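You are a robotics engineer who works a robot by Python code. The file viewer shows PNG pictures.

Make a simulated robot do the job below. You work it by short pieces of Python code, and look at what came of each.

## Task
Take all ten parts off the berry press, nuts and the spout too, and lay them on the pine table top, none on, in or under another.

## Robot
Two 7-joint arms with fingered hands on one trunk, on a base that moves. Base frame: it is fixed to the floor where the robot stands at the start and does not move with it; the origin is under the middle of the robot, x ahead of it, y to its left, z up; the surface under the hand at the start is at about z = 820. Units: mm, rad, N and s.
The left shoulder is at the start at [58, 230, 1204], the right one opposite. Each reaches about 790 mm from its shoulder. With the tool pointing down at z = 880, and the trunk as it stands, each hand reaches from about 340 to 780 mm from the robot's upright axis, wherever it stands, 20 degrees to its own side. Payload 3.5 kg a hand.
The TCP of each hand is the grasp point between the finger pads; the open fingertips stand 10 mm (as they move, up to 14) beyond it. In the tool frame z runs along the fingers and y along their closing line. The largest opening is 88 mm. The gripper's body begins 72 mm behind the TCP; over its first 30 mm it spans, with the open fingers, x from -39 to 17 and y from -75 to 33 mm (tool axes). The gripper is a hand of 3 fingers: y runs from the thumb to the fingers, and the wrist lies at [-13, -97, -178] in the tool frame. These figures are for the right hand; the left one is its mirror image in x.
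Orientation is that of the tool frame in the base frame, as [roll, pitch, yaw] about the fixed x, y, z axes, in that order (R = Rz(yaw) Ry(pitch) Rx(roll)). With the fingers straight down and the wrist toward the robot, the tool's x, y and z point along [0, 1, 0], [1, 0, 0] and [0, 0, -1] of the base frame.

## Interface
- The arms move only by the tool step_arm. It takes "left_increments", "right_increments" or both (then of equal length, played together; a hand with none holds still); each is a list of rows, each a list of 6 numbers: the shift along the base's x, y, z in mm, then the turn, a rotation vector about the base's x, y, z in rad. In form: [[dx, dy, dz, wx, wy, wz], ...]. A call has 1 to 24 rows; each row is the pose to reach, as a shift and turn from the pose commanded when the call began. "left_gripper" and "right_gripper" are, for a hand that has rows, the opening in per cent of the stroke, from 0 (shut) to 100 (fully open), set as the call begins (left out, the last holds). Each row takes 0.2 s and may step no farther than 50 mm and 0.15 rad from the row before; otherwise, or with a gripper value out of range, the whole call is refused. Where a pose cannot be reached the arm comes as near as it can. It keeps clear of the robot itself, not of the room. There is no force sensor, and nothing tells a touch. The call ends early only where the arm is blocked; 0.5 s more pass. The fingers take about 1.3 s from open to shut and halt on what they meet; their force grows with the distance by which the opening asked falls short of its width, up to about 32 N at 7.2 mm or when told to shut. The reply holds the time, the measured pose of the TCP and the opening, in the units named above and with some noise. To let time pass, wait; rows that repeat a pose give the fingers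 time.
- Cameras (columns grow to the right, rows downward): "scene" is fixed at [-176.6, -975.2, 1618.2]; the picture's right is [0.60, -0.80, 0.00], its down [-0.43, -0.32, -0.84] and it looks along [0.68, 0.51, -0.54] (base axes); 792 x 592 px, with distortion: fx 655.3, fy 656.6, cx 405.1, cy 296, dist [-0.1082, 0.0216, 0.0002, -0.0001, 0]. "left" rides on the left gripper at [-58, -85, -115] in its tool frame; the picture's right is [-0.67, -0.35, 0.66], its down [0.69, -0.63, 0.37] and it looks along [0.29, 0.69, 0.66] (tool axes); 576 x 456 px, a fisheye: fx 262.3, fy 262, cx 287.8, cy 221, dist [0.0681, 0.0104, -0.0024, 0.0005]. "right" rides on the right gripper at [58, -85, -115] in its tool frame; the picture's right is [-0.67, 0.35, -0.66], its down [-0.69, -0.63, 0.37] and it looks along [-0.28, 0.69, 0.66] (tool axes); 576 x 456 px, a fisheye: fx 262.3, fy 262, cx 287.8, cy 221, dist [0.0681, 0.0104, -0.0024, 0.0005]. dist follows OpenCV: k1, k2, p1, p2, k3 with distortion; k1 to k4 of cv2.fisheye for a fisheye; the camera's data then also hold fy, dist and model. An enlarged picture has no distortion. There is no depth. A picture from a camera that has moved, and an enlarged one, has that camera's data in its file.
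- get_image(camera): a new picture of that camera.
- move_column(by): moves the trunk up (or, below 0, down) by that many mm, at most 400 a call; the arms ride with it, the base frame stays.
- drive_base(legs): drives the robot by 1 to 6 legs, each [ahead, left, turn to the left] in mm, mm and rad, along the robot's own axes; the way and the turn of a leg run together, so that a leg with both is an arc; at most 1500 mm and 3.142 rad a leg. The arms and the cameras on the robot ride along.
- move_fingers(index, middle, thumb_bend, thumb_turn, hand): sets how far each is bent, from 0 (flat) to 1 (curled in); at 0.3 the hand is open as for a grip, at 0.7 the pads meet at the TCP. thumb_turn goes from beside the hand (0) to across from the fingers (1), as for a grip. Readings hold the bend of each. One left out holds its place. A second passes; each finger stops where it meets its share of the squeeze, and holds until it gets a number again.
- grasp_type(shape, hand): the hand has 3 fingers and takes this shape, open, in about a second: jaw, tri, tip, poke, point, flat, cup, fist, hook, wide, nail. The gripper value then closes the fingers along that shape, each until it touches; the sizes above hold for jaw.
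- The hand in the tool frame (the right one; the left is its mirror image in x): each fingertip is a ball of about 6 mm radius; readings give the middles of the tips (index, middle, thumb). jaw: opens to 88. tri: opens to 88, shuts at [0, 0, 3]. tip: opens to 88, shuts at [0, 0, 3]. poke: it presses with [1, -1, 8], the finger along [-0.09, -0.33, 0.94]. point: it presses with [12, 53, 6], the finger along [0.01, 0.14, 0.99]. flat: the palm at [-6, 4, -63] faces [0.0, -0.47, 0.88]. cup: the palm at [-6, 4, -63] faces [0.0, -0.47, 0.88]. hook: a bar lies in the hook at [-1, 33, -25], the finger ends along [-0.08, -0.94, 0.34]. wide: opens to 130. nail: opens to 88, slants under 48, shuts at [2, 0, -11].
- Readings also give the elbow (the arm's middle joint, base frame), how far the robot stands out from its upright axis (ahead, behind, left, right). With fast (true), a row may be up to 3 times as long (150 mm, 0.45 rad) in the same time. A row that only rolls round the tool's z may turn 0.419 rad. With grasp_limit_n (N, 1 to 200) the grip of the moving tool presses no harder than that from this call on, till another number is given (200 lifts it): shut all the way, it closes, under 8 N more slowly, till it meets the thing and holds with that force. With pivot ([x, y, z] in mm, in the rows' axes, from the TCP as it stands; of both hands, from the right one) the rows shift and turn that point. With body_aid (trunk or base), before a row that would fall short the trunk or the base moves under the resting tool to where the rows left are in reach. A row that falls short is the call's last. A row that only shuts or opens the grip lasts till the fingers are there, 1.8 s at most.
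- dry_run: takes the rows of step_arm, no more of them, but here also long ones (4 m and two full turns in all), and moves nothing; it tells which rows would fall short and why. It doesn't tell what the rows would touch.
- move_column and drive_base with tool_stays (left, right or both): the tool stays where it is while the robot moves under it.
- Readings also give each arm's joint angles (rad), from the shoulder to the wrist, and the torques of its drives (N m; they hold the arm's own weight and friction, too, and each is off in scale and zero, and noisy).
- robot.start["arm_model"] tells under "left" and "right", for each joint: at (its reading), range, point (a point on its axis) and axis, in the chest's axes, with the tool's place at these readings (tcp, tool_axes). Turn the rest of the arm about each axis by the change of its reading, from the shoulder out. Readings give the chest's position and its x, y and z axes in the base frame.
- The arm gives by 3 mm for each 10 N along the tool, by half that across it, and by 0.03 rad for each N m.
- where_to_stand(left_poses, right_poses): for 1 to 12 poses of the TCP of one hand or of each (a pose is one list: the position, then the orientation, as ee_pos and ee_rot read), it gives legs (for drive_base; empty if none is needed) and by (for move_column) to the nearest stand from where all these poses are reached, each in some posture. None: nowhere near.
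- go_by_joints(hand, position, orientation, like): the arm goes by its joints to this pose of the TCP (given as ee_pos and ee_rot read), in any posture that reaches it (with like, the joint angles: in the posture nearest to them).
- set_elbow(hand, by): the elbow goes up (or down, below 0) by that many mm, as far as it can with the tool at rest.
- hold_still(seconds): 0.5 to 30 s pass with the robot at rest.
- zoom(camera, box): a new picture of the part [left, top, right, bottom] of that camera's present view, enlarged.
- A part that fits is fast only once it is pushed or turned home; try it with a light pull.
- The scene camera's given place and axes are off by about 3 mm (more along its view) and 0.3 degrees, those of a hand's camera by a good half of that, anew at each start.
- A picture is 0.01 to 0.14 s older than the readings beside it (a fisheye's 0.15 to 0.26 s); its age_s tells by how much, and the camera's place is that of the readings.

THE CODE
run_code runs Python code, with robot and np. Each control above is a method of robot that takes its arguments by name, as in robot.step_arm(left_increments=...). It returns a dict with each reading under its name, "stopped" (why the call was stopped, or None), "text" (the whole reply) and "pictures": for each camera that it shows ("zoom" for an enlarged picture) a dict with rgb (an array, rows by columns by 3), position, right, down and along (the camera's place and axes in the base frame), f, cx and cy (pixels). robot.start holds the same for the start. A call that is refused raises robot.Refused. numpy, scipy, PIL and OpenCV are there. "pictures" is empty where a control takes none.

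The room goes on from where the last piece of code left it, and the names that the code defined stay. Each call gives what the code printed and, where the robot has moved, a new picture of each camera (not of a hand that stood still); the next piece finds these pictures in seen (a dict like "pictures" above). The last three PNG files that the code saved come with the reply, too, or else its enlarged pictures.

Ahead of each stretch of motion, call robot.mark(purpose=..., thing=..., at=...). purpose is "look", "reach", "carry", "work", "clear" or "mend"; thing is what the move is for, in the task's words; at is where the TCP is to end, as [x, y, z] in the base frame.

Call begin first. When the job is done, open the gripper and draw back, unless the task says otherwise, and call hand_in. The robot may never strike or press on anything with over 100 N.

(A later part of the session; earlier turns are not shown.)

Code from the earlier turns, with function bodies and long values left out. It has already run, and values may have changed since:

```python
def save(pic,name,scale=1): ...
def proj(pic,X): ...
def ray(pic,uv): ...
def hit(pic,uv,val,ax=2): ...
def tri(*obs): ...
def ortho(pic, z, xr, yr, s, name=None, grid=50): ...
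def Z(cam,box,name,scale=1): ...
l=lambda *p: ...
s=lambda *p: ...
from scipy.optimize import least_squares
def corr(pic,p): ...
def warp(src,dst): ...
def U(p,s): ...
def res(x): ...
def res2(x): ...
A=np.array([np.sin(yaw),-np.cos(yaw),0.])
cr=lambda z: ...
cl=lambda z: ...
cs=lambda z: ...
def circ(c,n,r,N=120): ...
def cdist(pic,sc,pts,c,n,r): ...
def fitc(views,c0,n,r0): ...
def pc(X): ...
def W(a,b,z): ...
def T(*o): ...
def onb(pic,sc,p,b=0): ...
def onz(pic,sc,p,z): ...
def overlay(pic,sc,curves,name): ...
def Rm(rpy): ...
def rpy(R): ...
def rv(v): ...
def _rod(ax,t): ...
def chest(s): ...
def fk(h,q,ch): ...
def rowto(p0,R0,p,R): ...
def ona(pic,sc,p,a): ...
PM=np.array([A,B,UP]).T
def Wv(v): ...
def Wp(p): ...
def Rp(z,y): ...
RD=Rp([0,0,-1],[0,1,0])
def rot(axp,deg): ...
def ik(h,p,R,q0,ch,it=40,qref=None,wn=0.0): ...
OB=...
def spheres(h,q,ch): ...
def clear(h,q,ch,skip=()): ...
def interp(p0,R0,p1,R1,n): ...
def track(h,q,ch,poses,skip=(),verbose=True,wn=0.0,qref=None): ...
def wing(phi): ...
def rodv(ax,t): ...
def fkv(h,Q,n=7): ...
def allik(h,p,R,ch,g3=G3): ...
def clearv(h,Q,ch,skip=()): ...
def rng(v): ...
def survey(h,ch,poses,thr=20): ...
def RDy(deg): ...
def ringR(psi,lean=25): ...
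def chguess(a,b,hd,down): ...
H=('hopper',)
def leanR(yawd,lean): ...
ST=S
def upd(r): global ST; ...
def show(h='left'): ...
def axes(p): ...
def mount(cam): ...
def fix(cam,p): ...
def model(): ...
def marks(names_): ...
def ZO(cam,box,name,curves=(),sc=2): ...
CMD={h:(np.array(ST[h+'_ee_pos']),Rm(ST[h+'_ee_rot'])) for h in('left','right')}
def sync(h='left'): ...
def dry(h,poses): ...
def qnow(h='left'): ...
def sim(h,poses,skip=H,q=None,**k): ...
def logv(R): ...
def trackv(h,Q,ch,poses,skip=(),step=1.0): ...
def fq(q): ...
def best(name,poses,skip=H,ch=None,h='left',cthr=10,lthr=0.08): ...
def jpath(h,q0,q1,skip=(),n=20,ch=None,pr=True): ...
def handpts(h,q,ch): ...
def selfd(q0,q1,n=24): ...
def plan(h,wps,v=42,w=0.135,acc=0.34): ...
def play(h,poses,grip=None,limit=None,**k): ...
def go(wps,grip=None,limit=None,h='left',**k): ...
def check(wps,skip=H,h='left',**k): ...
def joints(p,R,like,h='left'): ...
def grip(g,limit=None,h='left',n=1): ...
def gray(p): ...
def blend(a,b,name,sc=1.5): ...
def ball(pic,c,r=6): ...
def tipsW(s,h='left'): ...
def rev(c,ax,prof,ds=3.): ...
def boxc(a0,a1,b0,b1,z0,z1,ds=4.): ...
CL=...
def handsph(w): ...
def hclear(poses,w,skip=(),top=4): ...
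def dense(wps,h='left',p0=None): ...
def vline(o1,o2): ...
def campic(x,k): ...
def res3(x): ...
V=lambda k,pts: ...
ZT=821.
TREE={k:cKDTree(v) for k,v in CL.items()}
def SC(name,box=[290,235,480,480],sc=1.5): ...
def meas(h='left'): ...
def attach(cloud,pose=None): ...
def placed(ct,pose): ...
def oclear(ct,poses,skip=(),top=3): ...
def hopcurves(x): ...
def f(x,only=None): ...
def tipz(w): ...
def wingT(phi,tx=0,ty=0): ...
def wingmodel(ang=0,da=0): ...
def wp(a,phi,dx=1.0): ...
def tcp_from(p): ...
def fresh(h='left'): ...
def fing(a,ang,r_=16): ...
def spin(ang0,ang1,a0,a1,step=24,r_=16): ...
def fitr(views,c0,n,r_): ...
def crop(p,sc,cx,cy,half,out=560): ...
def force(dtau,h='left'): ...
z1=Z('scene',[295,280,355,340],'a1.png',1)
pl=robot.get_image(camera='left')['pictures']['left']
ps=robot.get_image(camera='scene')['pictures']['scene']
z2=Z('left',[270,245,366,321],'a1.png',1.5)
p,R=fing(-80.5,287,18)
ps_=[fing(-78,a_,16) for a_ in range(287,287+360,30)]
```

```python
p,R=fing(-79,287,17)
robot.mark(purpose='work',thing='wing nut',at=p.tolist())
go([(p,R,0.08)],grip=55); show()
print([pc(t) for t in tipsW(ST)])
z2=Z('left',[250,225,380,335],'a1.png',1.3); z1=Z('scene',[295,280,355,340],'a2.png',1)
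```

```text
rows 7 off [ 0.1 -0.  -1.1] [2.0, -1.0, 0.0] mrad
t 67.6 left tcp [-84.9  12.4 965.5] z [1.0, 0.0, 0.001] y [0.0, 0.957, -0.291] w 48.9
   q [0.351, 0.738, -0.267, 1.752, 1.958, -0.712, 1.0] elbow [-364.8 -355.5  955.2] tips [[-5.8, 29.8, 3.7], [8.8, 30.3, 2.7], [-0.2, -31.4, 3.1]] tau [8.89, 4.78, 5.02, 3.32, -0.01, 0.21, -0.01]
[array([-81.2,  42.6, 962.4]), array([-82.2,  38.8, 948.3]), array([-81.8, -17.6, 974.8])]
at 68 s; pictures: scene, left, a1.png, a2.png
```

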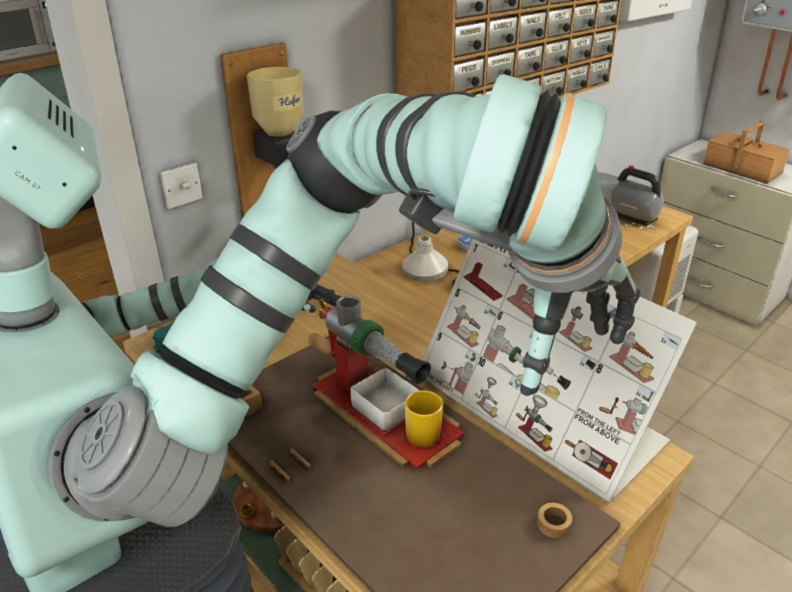

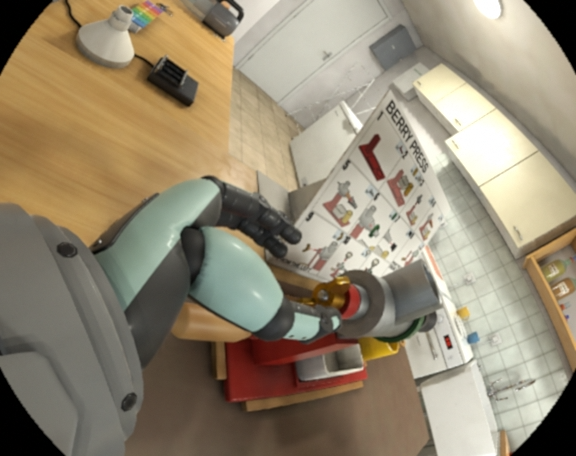

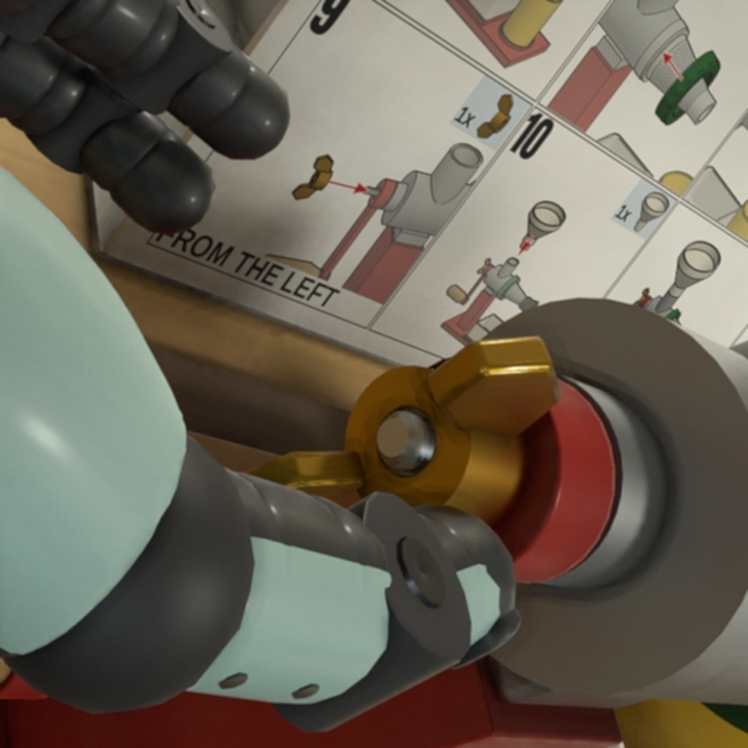

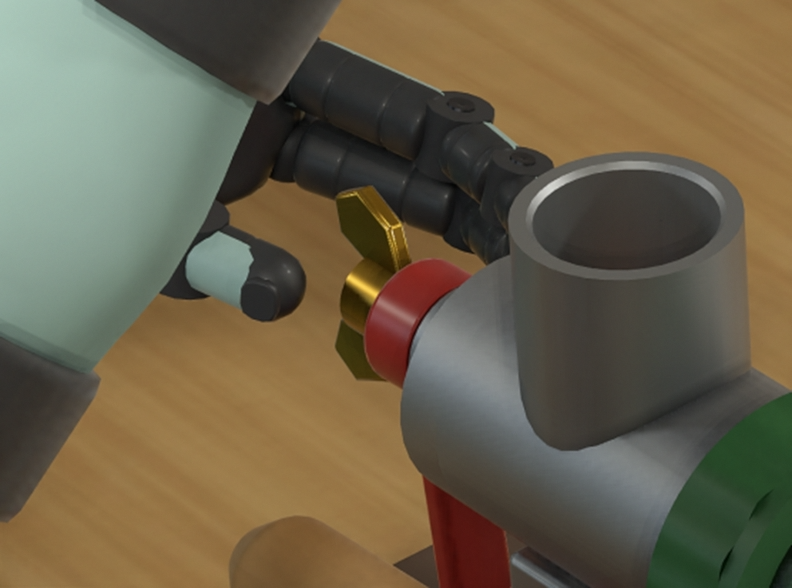

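```python
zl_b=z2; zs_b=z1
TIP=np.array([-0.2,-32.2,3.1]); NC=np.array([-0.5,971.0])
ps_=spin(287,917,-78.5,-78.5,24,16.5); ps_[0]=fing(-80,299,17)
robot.mark(purpose='work',thing='wing nut',at=ps_[-1][0].tolist())
play('left',ps_); show(); print([pc(t) for t in tipsW(ST)])
z2=Z('left',[250,225,380,335],'a1.png',1.3); z1=Z('scene',[295,280,355,340],'a2.png',1)
```

```text
rows 28 off [ 1.   1.  -1.8] [2.0, -1.0, 0.0] mrad
t 74.4 left tcp [-80.6  26.4 943.8] z [1.0, 0.0, 0.001] y [0.0, 0.957, -0.291] w 47.8
   q [0.379, 0.677, -0.276, 1.653, 1.993, -0.738, 0.909] elbow [-350.2 -343.9  946.4] tips [[-5.8, 29.8, 3.7], [8.8, 30.3, 2.7], [2.6, -29.8, 1.2]] tau [9.37, 4.69, 4.95, 3.66, 0.24, -0.11, -0.04]
[array([-76.9,  56.6, 940.7]), array([-77.9,  52.9, 926.6]), array([-79.4,  -2.8, 950. ])]
at 75 s; pictures: scene, left, a1.png, a2.png
```

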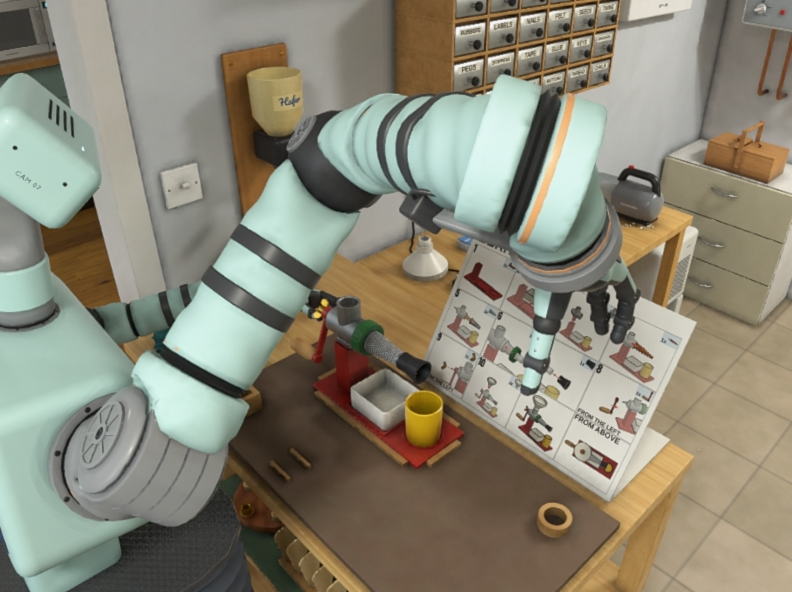

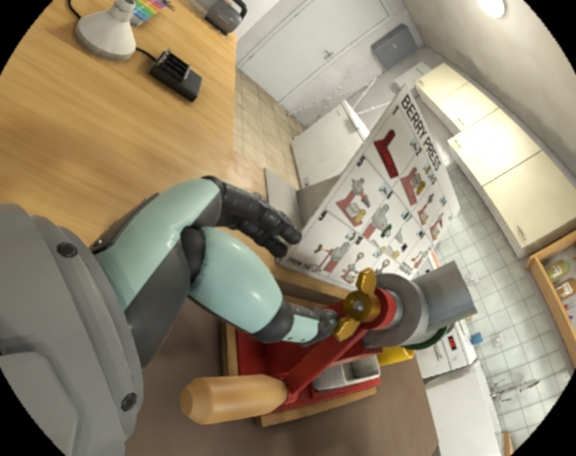

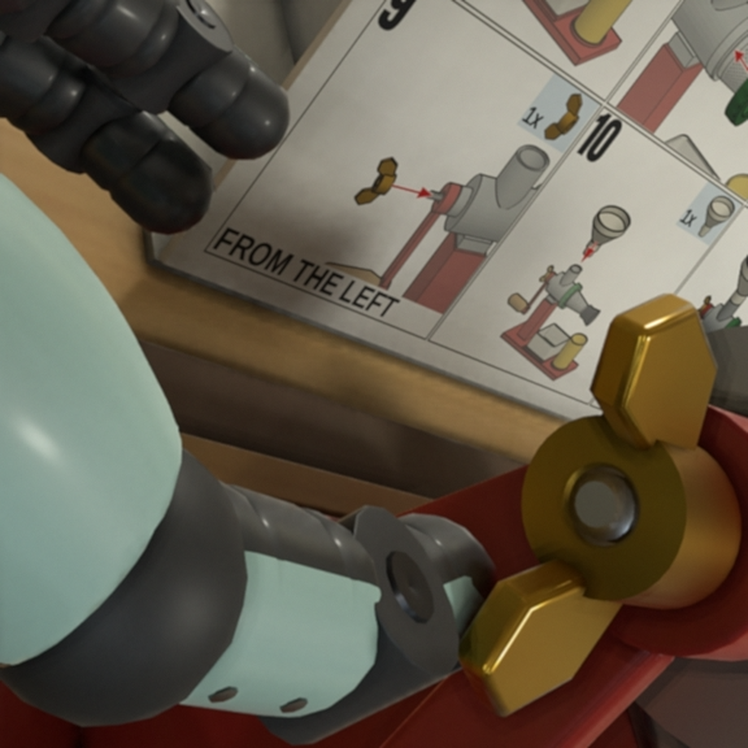

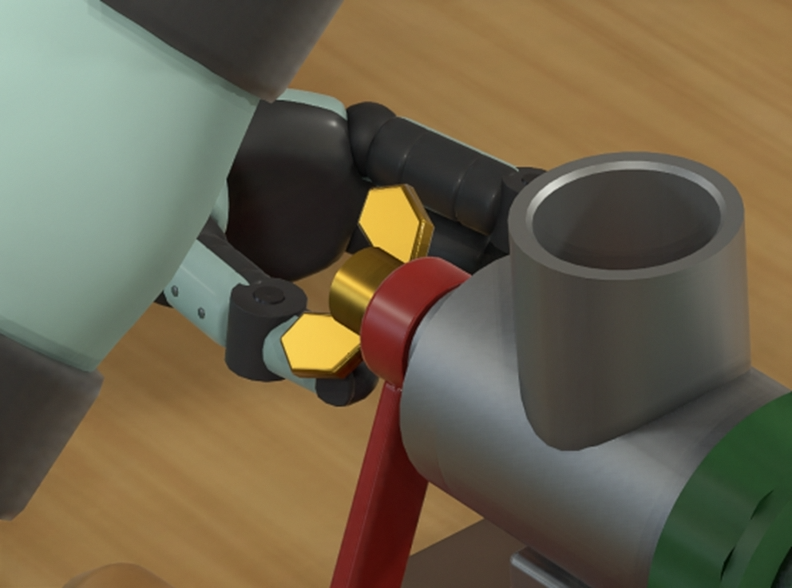

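```python
z3=Z('left',[335,280,385,330],'a1.png',1.5)
print(z3['rgb'].shape, z2['rgb'].shape)
save(zl_b,'a2.png',2.0)
```

```text
(576, 576, 3) (576, 576, 3)
at 75 s; pictures: a1.png, a2.png
```

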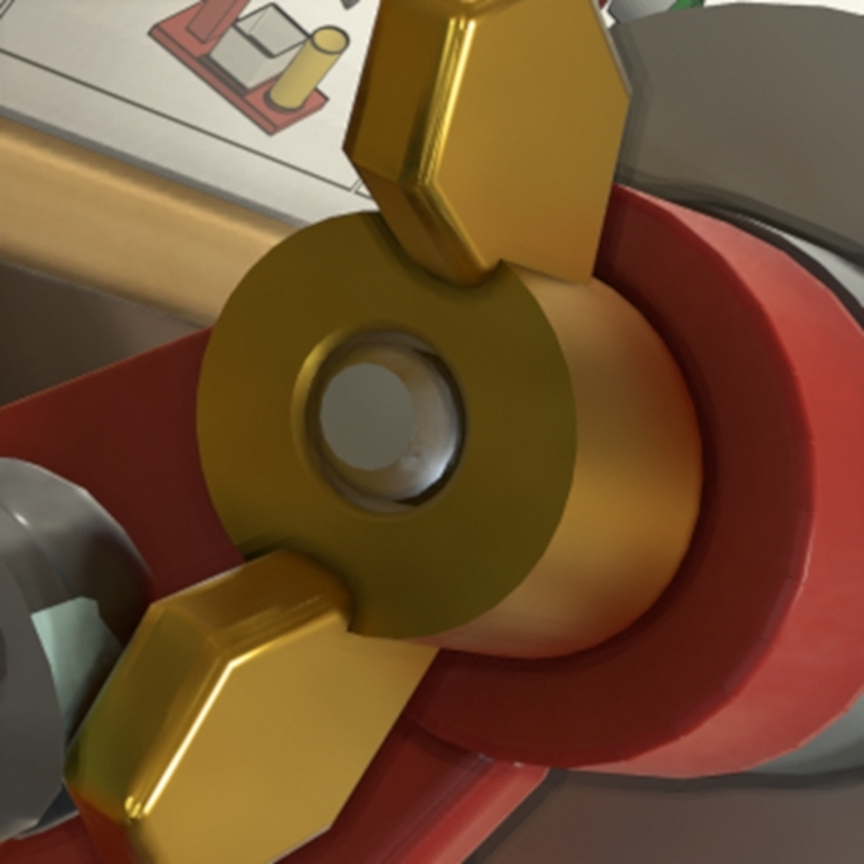

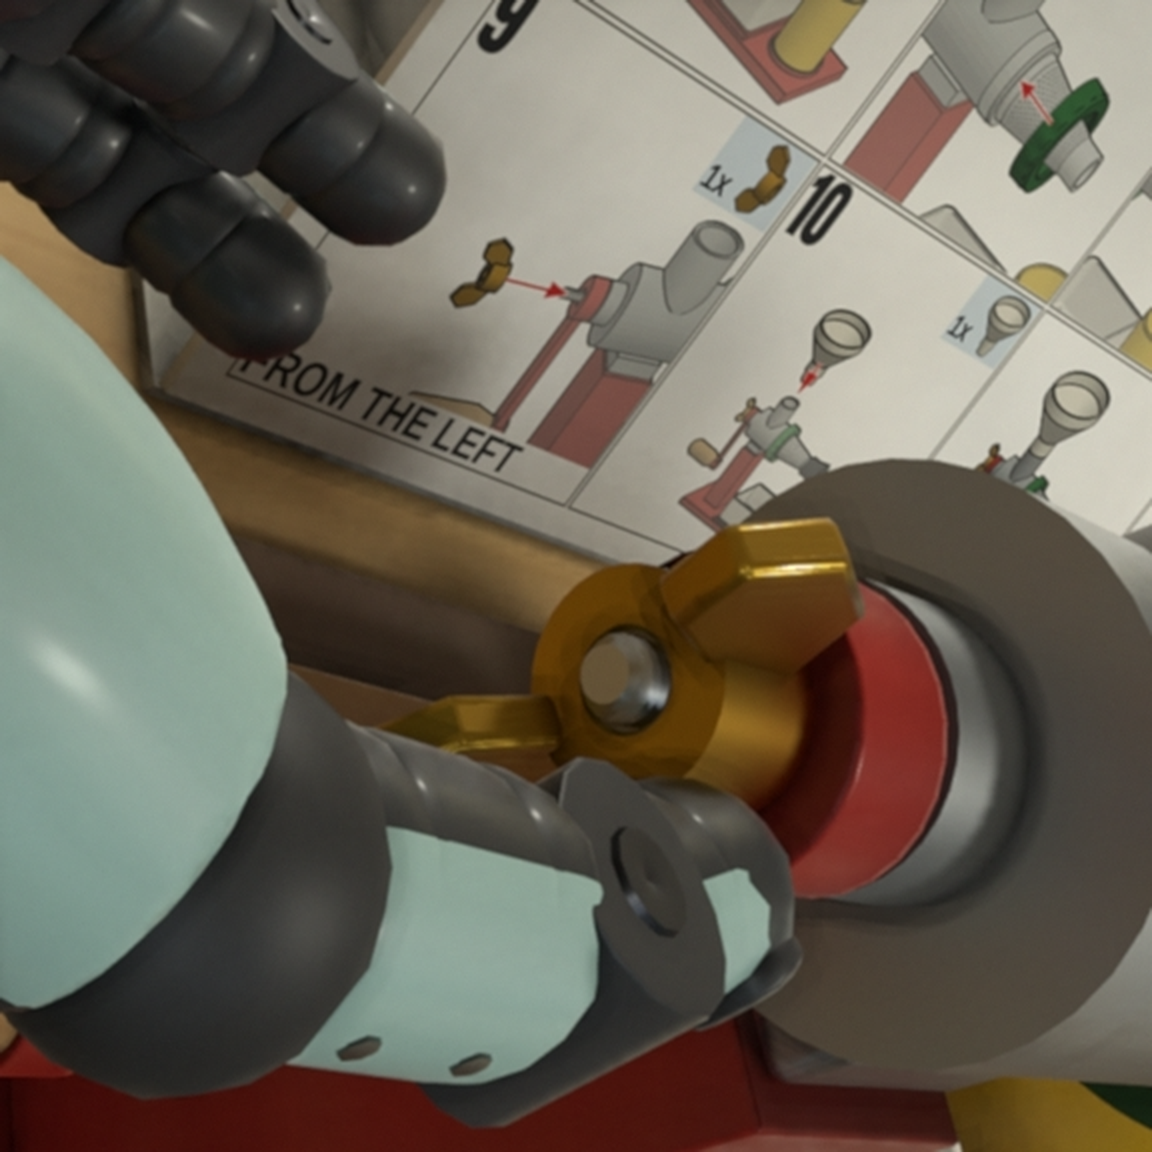

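```python
zl_c=z3; zs_c=z1
ps_=spin(917,917+360,-79,-79.5,24,15.5)
robot.mark(purpose='work',thing='wing nut',at=ps_[-1][0].tolist())
play('left',ps_); show(); print([pc(t) for t in tipsW(ST)])
z3=Z('left',[335,280,385,330],'a1.png',1.5); z1=Z('scene',[295,280,355,340],'a2.png',1)
```

```text
rows 16 off [0.1 0.8 0.2] [2.0, -1.0, 0.0] mrad
t 78.9 left tcp [-82.5  26.5 946.8] z [1.0, 0.0, 0.001] y [0.0, 0.957, -0.291] w 47.2
   q [0.38, 0.682, -0.278, 1.655, 1.995, -0.735, 0.913] elbow [-349.7 -342.7  949.6] tips [[-5.8, 29.8, 3.7], [8.8, 30.3, 2.7], [2.6, -29.8, 1.2]] tau [9.56, 4.18, 4.88, 3.29, 0.24, -0.2, -0.09]
[array([-78.8,  56.7, 943.7]), array([-79.8,  52.9, 929.6]), array([-81.3,  -2.8, 953. ])]
at 79 s; pictures: scene, left, a1.png, a2.png
```

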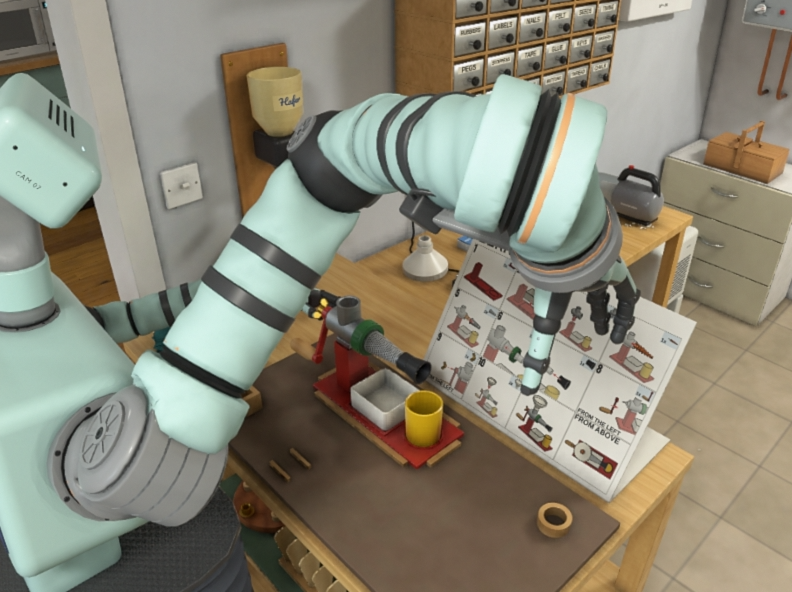

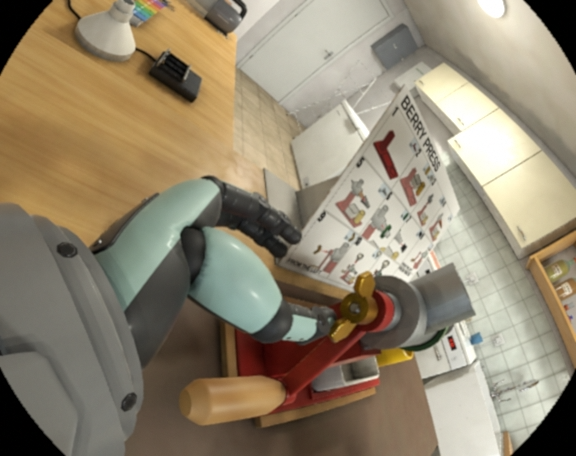

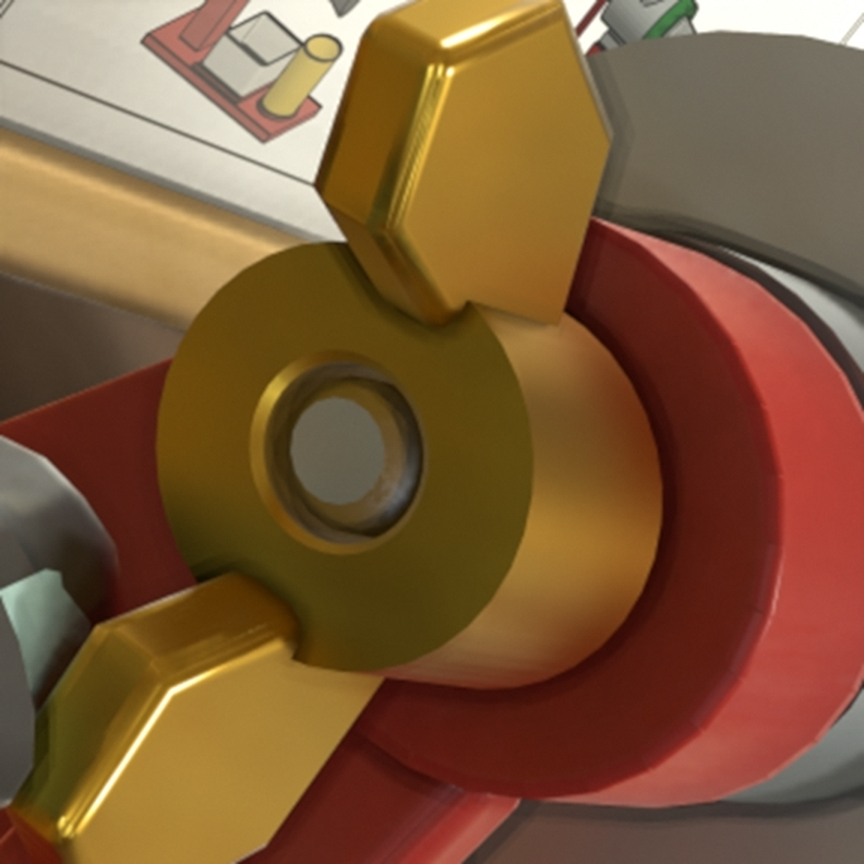

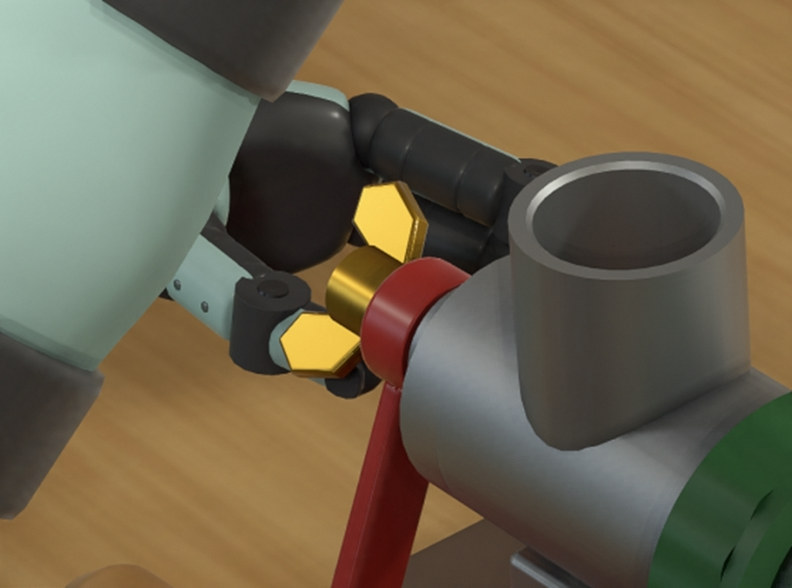

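```python
ps_=spin(197,197+360,-79.5,-80.5,26,15.5)
robot.mark(purpose='work',thing='wing nut',at=ps_[-1][0].tolist())
play('left',ps_); show(); print([pc(t) for t in tipsW(ST)])
z3=Z('left',[335,280,385,330],'a1.png',1.5); z1=Z('scene',[295,280,355,340],'a2.png',1)
```

```text
rows 15 off [ 0.1  0.  -2.1] [2.0, -1.0, 0.0] mrad
t 82.6 left tcp [-83.5  25.7 944.5] z [1.0, 0.0, 0.001] y [0.0, 0.957, -0.291] w 47.3
   q [0.38, 0.684, -0.276, 1.648, 2.005, -0.74, 0.904] elbow [-354.4 -344.5  946.1] tips [[-5.8, 29.8, 3.7], [8.8, 30.3, 2.7], [2.6, -29.8, 1.2]] tau [9.16, 4.47, 4.88, 3.28, 0.17, 0.08, -0.03]
[array([-79.8,  55.9, 941.4]), array([-80.8,  52.2, 927.3]), array([-82.3,  -3.5, 950.7])]
at 83 s; pictures: scene, a1.png, a2.png
```

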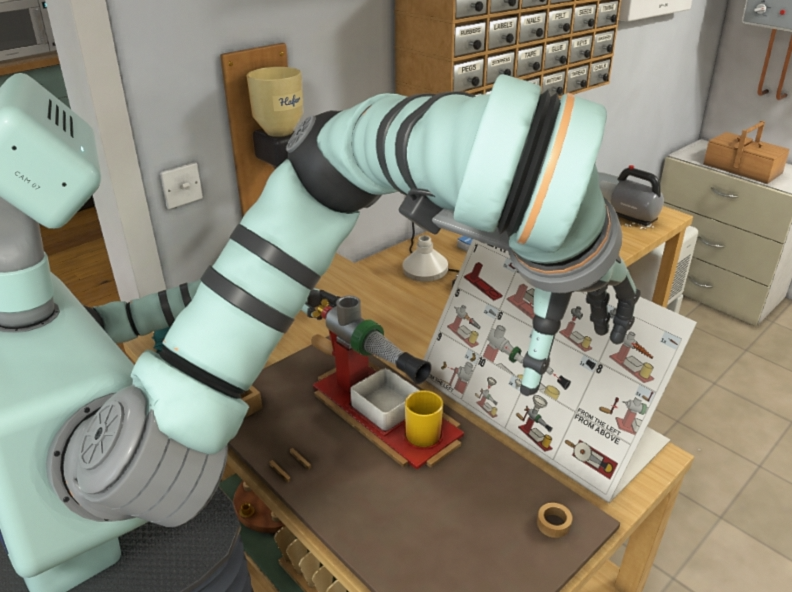

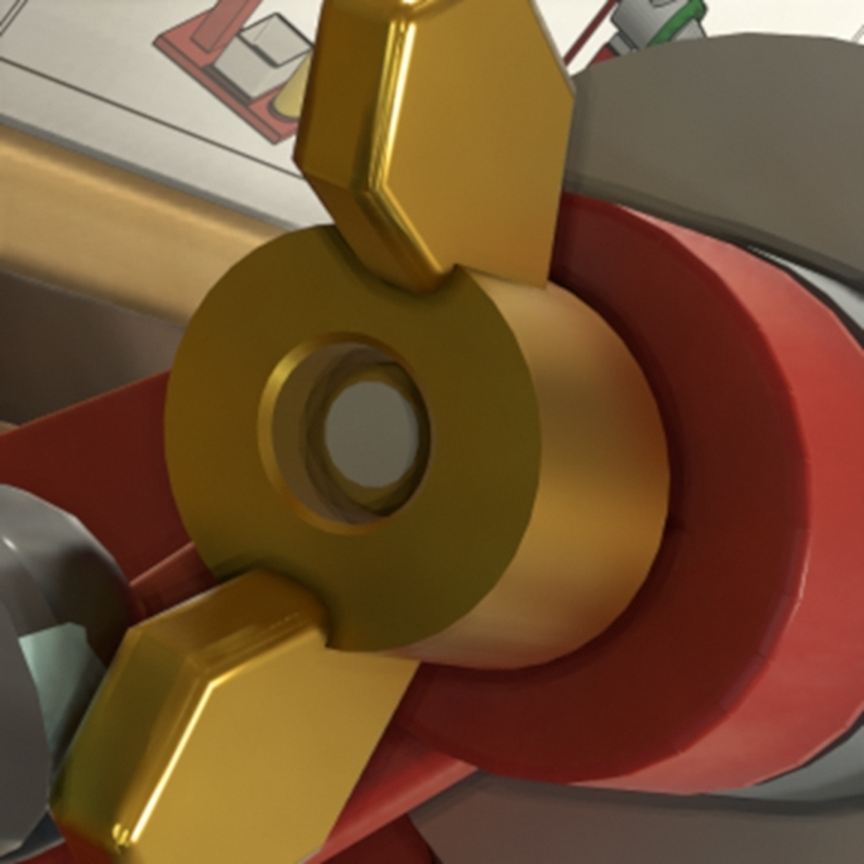

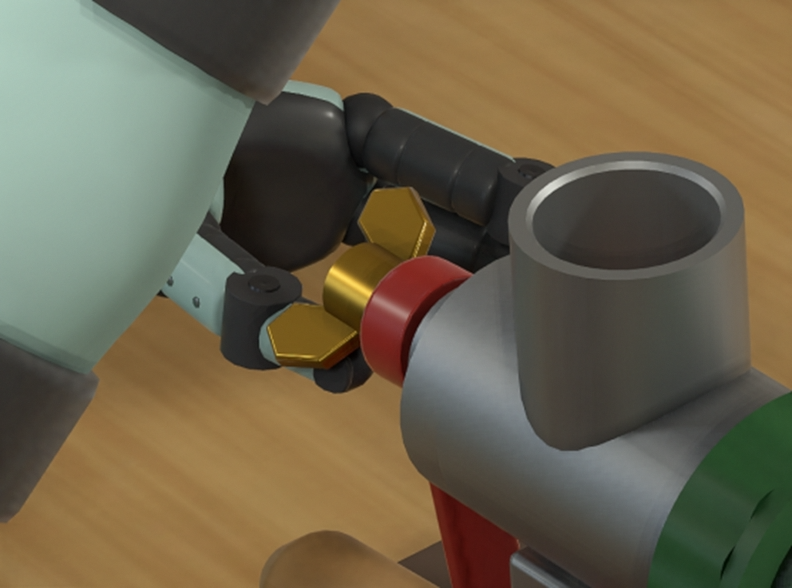

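```python
zl=fix('left',z3); zs=fix('scene',z1)
pl_=[(165,425),(200,290),(262,240),(335,225),(490,290),(530,370),(541,450),(520,545),(460,620),(385,651),(200,555),(175,490)]
ps2=[(323,290),(328,272),(340,256),(352,246),(326,305)]
x,e=fitc([(zl,1.5,pl_),(zs,1,ps2)],W(-79,0,971),A,7.8); print(pc(x[:3]),x[3],e)
print(list(CL), list(OB), H)
```

```text
[-79.   -2.  971.1] 8.121890035051532 0.3153865150951594
['hopper', 'body', 'ring', 'screen', 'spout', 'wing', 'crank', 'base', 'tray', 'cup'] ['table', 'mat', 'shirt', 'wall', 'switch', 'shelf', 'mill', 'millcrank', 'base', 'column', 'body', 'throat', 'screen', 'tray', 'cup', 'crank', 'handle', 'block', 'sheet0', 'sheet1', 'sheet2', 'sheet3', 'sheet4', 'sheet5', 'sheet6', 'sheet7'] ('hopper',)
at 83 s; pictures: none, as the robot has not moved
```

```python
TIP=np.array([2.6,-29.8,1.2]); NC=np.array([-2,971.0]); WC=np.array([-1.7,971.6])
wps=[fing(-82.3,a_,r_)+(0.2,4) for a_,r_ in((212,18),(240,16.5),(268,16.5),(296,16.5),(322,16.5))]+[wp(-78.3,-83,1.0)+(0.2,)]
wps[-2]=wps[-2][:3]+(1,)
ps_=plan('left',wps); print(len(ps_),dry('left',ps_))
robot.mark(purpose='reach',thing='wing nut',at=wps[-1][0].tolist())
play('left',ps_); show(); print([pc(t) for t in tipsW(ST)])
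z3=Z('left',[260,235,370,325],'a1.png',1.3); z1=Z('scene',[295,280,355,340],'a2.png',1)
```

```text
12 every row is in reach
rows 12 off [-0.5  0.4 -0.4] [-1.0, -0.0, 3.0] mrad
t 85.7 left tcp [-78.8  -1.2 972.2] z [1.0, 0.003, 0.0] y [-0.003, 0.992, -0.122] w 48.6
   q [0.29, 0.654, -0.208, 1.794, 1.977, -0.691, 0.777] elbow [-346.2 -372.6  938.8] tips [[-5.8, 29.8, 3.7], [8.8, 30.3, 2.7], [0.1, -31.8, 1.9]] tau [8.26, 4.16, 4.7, 3.29, 0.14, 0.1, -0.02]
[array([-75.2,  29.1, 974.3]), array([-76.2,  27.8, 959.8]), array([-76.8, -32.7, 976. ])]
at 86 s; pictures: scene, left, a1.png, a2.png
```

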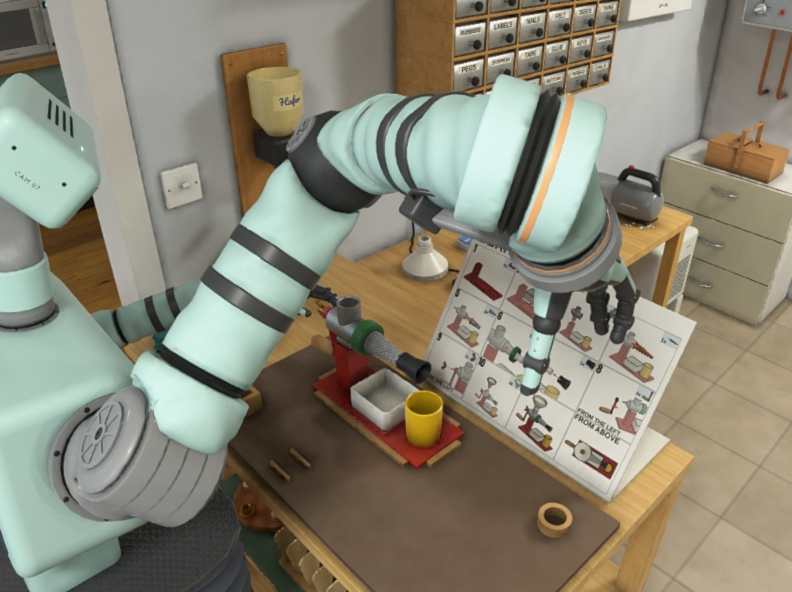

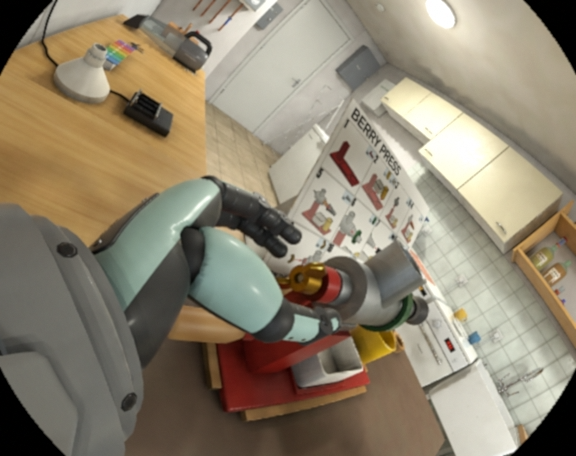

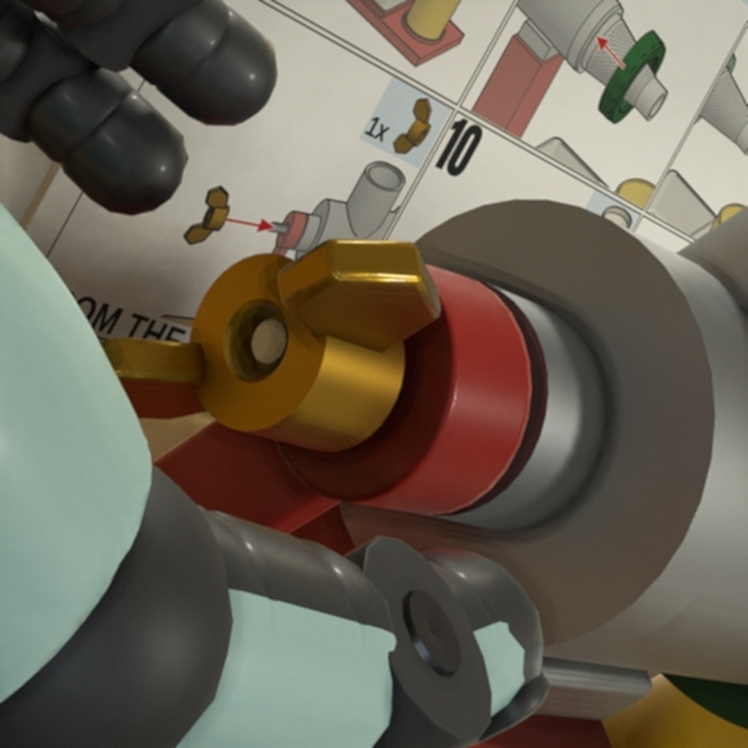

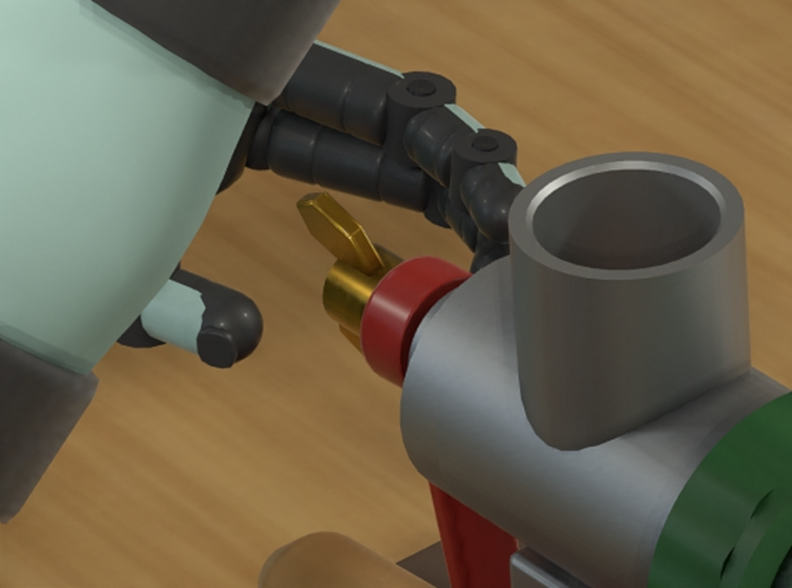

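```python
grip(0,14)
z3=Z('left',[260,235,370,325],'a1.png',1.0)
p,R=CMD['left']
robot.mark(purpose='work',thing='wing nut',at=(p-22*A).tolist())
go([(p-22*A,R,0.15)]); show()
z3=Z('left',[260,235,370,325],'a2.png',1.3); z1=Z('scene',[280,270,350,340],'a3.png',1)
```

```text
rows 1 off [1.2 1.9 0.6] [-3.0, -3.0, 2.0] mrad
   width 7.0 tips [[-4.6, 6.4, 4.0], [9.4, 8.9, 4.5], [-0.9, -11.5, 2.5]]
rows 5 off [-0.   0.2 -0.9] [-3.0, -1.0, 1.0] mrad
t 89.5 left tcp [-100.3   -1.4  971.7] z [1.0, 0.001, 0.001] y [-0.001, 0.992, -0.124] w 7.1
   q [0.269, 0.672, -0.159, 1.77, 2.063, -0.749, 0.735] elbow [-351.8 -377.4  938.1] tips [[-7.0, 0.9, 2.1], [9.9, 10.3, 4.8], [0.1, -10.8, 1.4]] tau [8.28, 5.15, 4.7, 3.45, 0.14, 0.17, 0.01]
at 90 s; pictures: scene, left, a1.png, a2.png, a3.png
```

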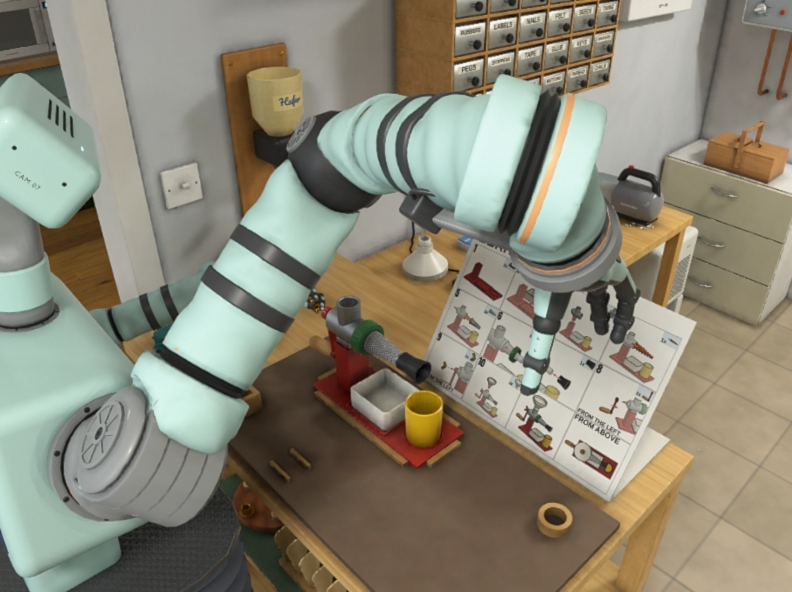

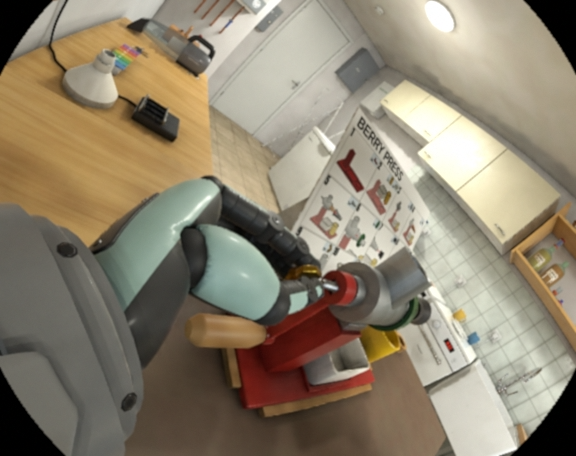

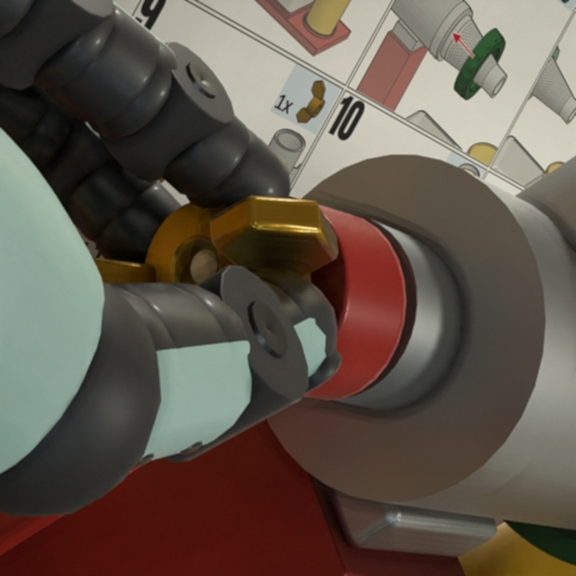

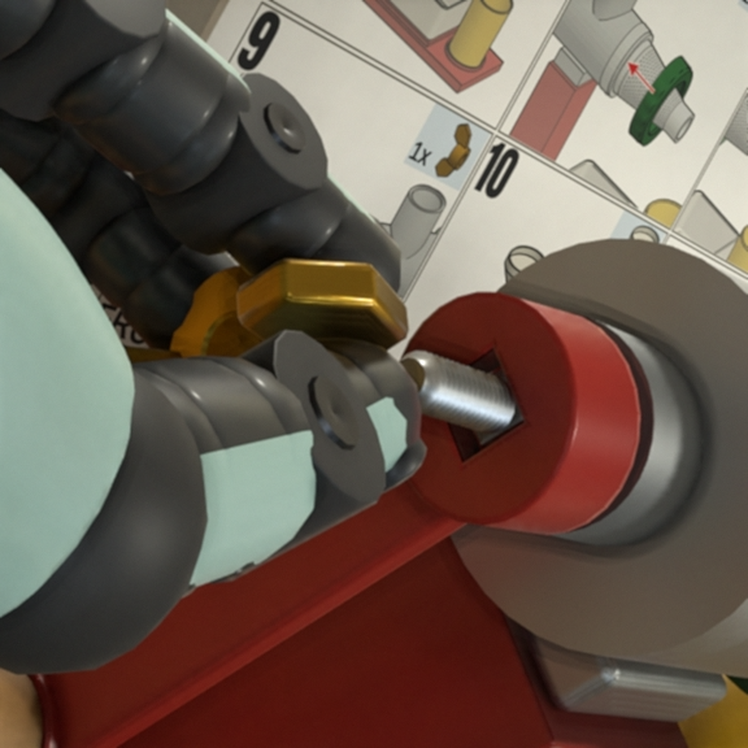

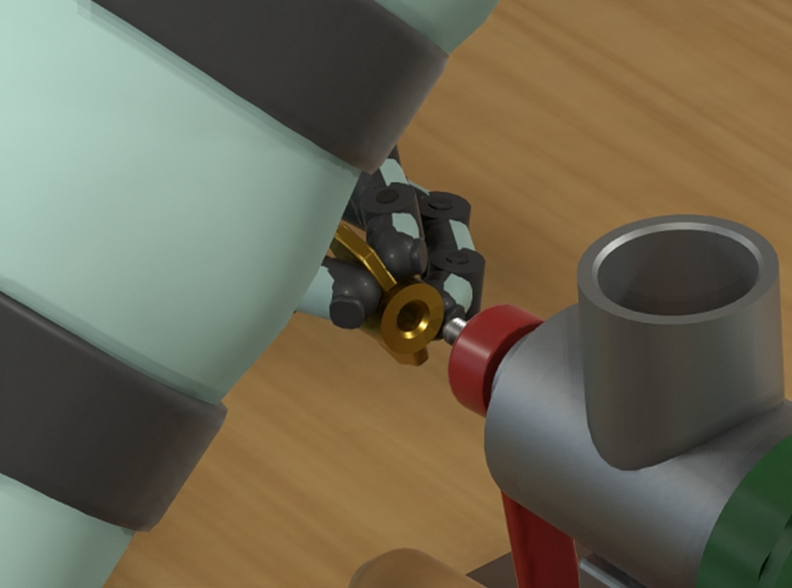

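```python
zs=fix('scene',z1)
pts=[(412,281),(430,286),(442,303),(441,325),(430,345),(412,354),(394,348),(383,330),(385,305),(397,287)]
def fitcn(views,c0,n0,r):
    def f(x):
        n=rv(np.r_[x[3:6]])@n0
        return np.concatenate([cdist(p,s_,q,x[:3],n,r) for p,s_,q in views]+[0.02*(x[:3]-c0),[10*x[3:6]@n0]])
    s_=least_squares(f,np.r_[c0,0,0,0]); return s_.x[:3],rv(s_.x[3:6])@n0,np.abs(s_.fun).max()
p,R=meas(); c,n,e=fitcn([(zs,1,pts)],p+R@[5,-1,10],A,8.1); print((c-p)@R,n@R,e)
for k in ('wing',): TREE.pop(k,None)
P_W=W(-215,105,ZT+12.5)
wps=[(W(-150,25,965),rot([0,1,0],25)@wing(-87),0.8,40),(W(-212,100,885),RD,0.8,25),(W(-215,105,850),RD,0.5,8),(P_W,RD,0.15)]
print(np.round(PM.T@RD,2),np.round(PM.T@wps[0][1],2))
check(wps); print(hclear(dense(wps),8,H))
```

```text
[8.9 3.3 3. ] [-0.3  0.   1. ] 0.2085014125469749
[[-1.  0.  0.]
 [-0.  1.  0.]
 [ 0.  0. -1.]] [[-0.4 -0.   0.9]
 [-0.1  1.  -0. ]
 [-0.9 -0.1 -0.4]]
rows 20 e 0 lim 0.75 vmax 0.04 (34, 'fore', 'wall') [0.8 0.8 -0.7 1.4 1.0 -1.2 1.0] | every row is in reach
[((3, 'thumb', 45), 'table'), ((32, 'thumb', 0), 'crank'), ((44, 'thumb', 0), 'body'), ((49, 'thumb', 45), 'mat')]
at 90 s; pictures: scene
```

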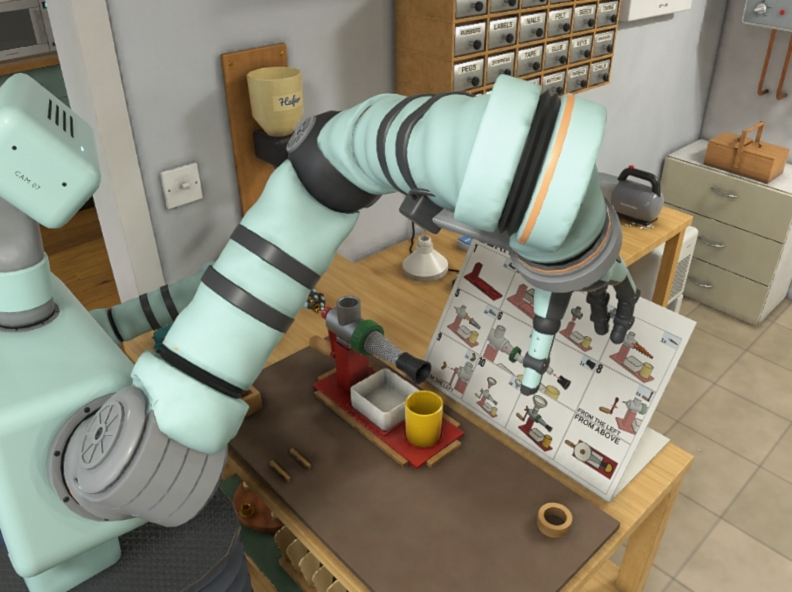

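```python
P_W=W(-215,105,ZT+12.5)
wps[-1]=(P_W,RD,0.15)
robot.mark(purpose='carry',thing='wing nut',at=P_W.tolist())
go(wps); show()
z3=Z('left',[260,235,370,325],'a2.png',1.3)
uv=proj(fix('scene',ST['pictures']['scene']),np.array([P_W]))[0]; print(uv)
z1=Z('scene',[int(uv[0])-30,int(uv[1])-30,int(uv[0])+30,int(uv[1])+20],'a3.png',1)
```

```text
rows 20 off [ 0.3  0.3 -1.4] [-2.0, -2.0, 2.0] mrad
t 94.0 left tcp [-214.7  105.3  832.1] z [0.002, -0.002, -1.0] y [-0.002, 1.0, -0.002] w 7.1
   q [0.801, 0.838, -0.695, 1.424, 1.011, -1.199, 0.99] elbow [-355.2 -254.8 1032.7] tips [[-5.3, 2.1, 2.3], [9.1, 10.2, 2.8], [0.3, -11.0, 1.8]] tau [13.12, 6.19, 6.18, 1.79, -0.36, 0.01, 0.08]
Traceback (most recent call last):
  File "code80", line 7, in <module>
    uv=proj(fix('scene',ST['pictures']['scene']),np.array([P_W]))[0]; print(uv)
                        ~~~~~~~~~~~~~~^^^^^^^^^
KeyError: 'scene'
at 94 s; pictures: scene, left, a2.png
```

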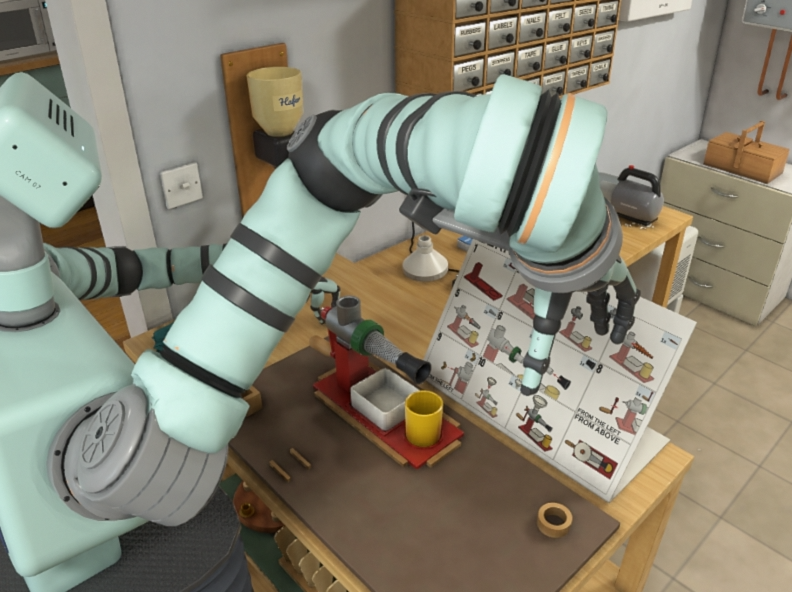

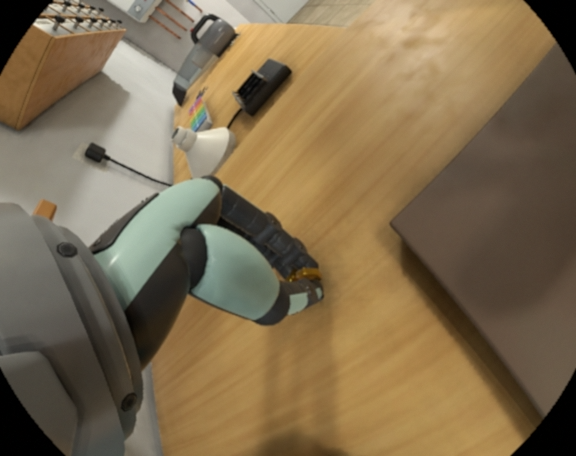

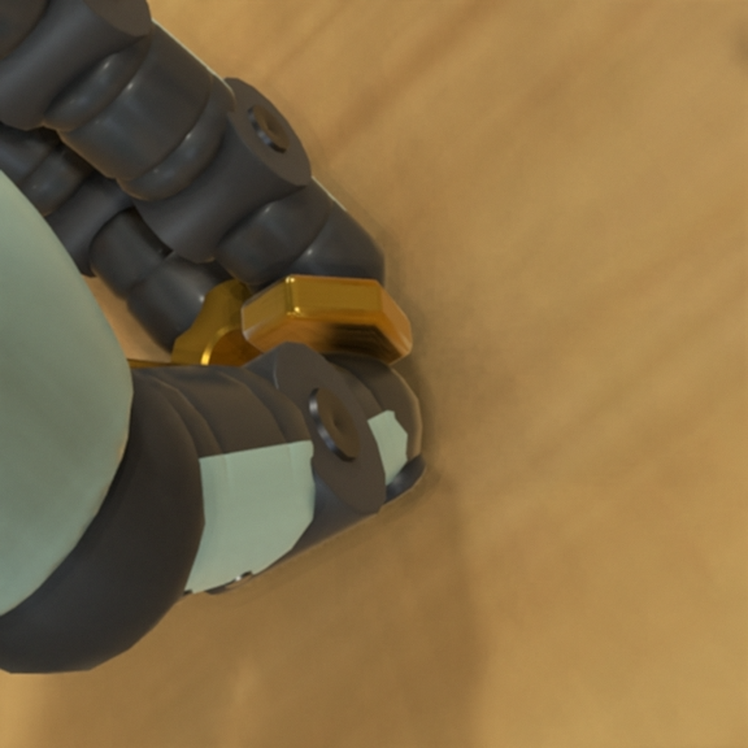

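```python
PS=fix('scene',robot.get_image(camera='scene')['pictures']['scene'])
def SZ(p,name,r=30,sc=1,curves=None):
    uv=proj(PS,np.array([p]))[0]; box=[int(uv[0]-r*1.33),int(uv[1]-r),int(uv[0]+r*1.33),int(uv[1]+r)]
    z=robot.zoom(camera='scene',box=box)['pictures']['zoom']
    if curves is None: save(z,name,sc)
    else: overlay(fix('scene',z),sc,curves,name)
    return fix('scene',z)
z1=SZ(P_W,'a1.png',18); z2=SZ(W(-70,0,925),'a2.png',38,1.3)
c=CL['crank']; print(c.min(0),c.max(0))
for z0 in (960,930,886): s=c[np.abs(c[:,2]-z0)<3]; print(z0,s.min(0),s.max(0))
```

```text
[-128.  -12.  874.] [-51.   11.9 983.5]
960 [-63.   -7.  959.5] [-52.    7.6 962.3]
930 [-61.   -7.  927.7] [-54.    7.  931.8]
886 [-128.  -12.  883.] [-51.   11.9 889. ]
at 94 s; pictures: a1.png, a2.png
```

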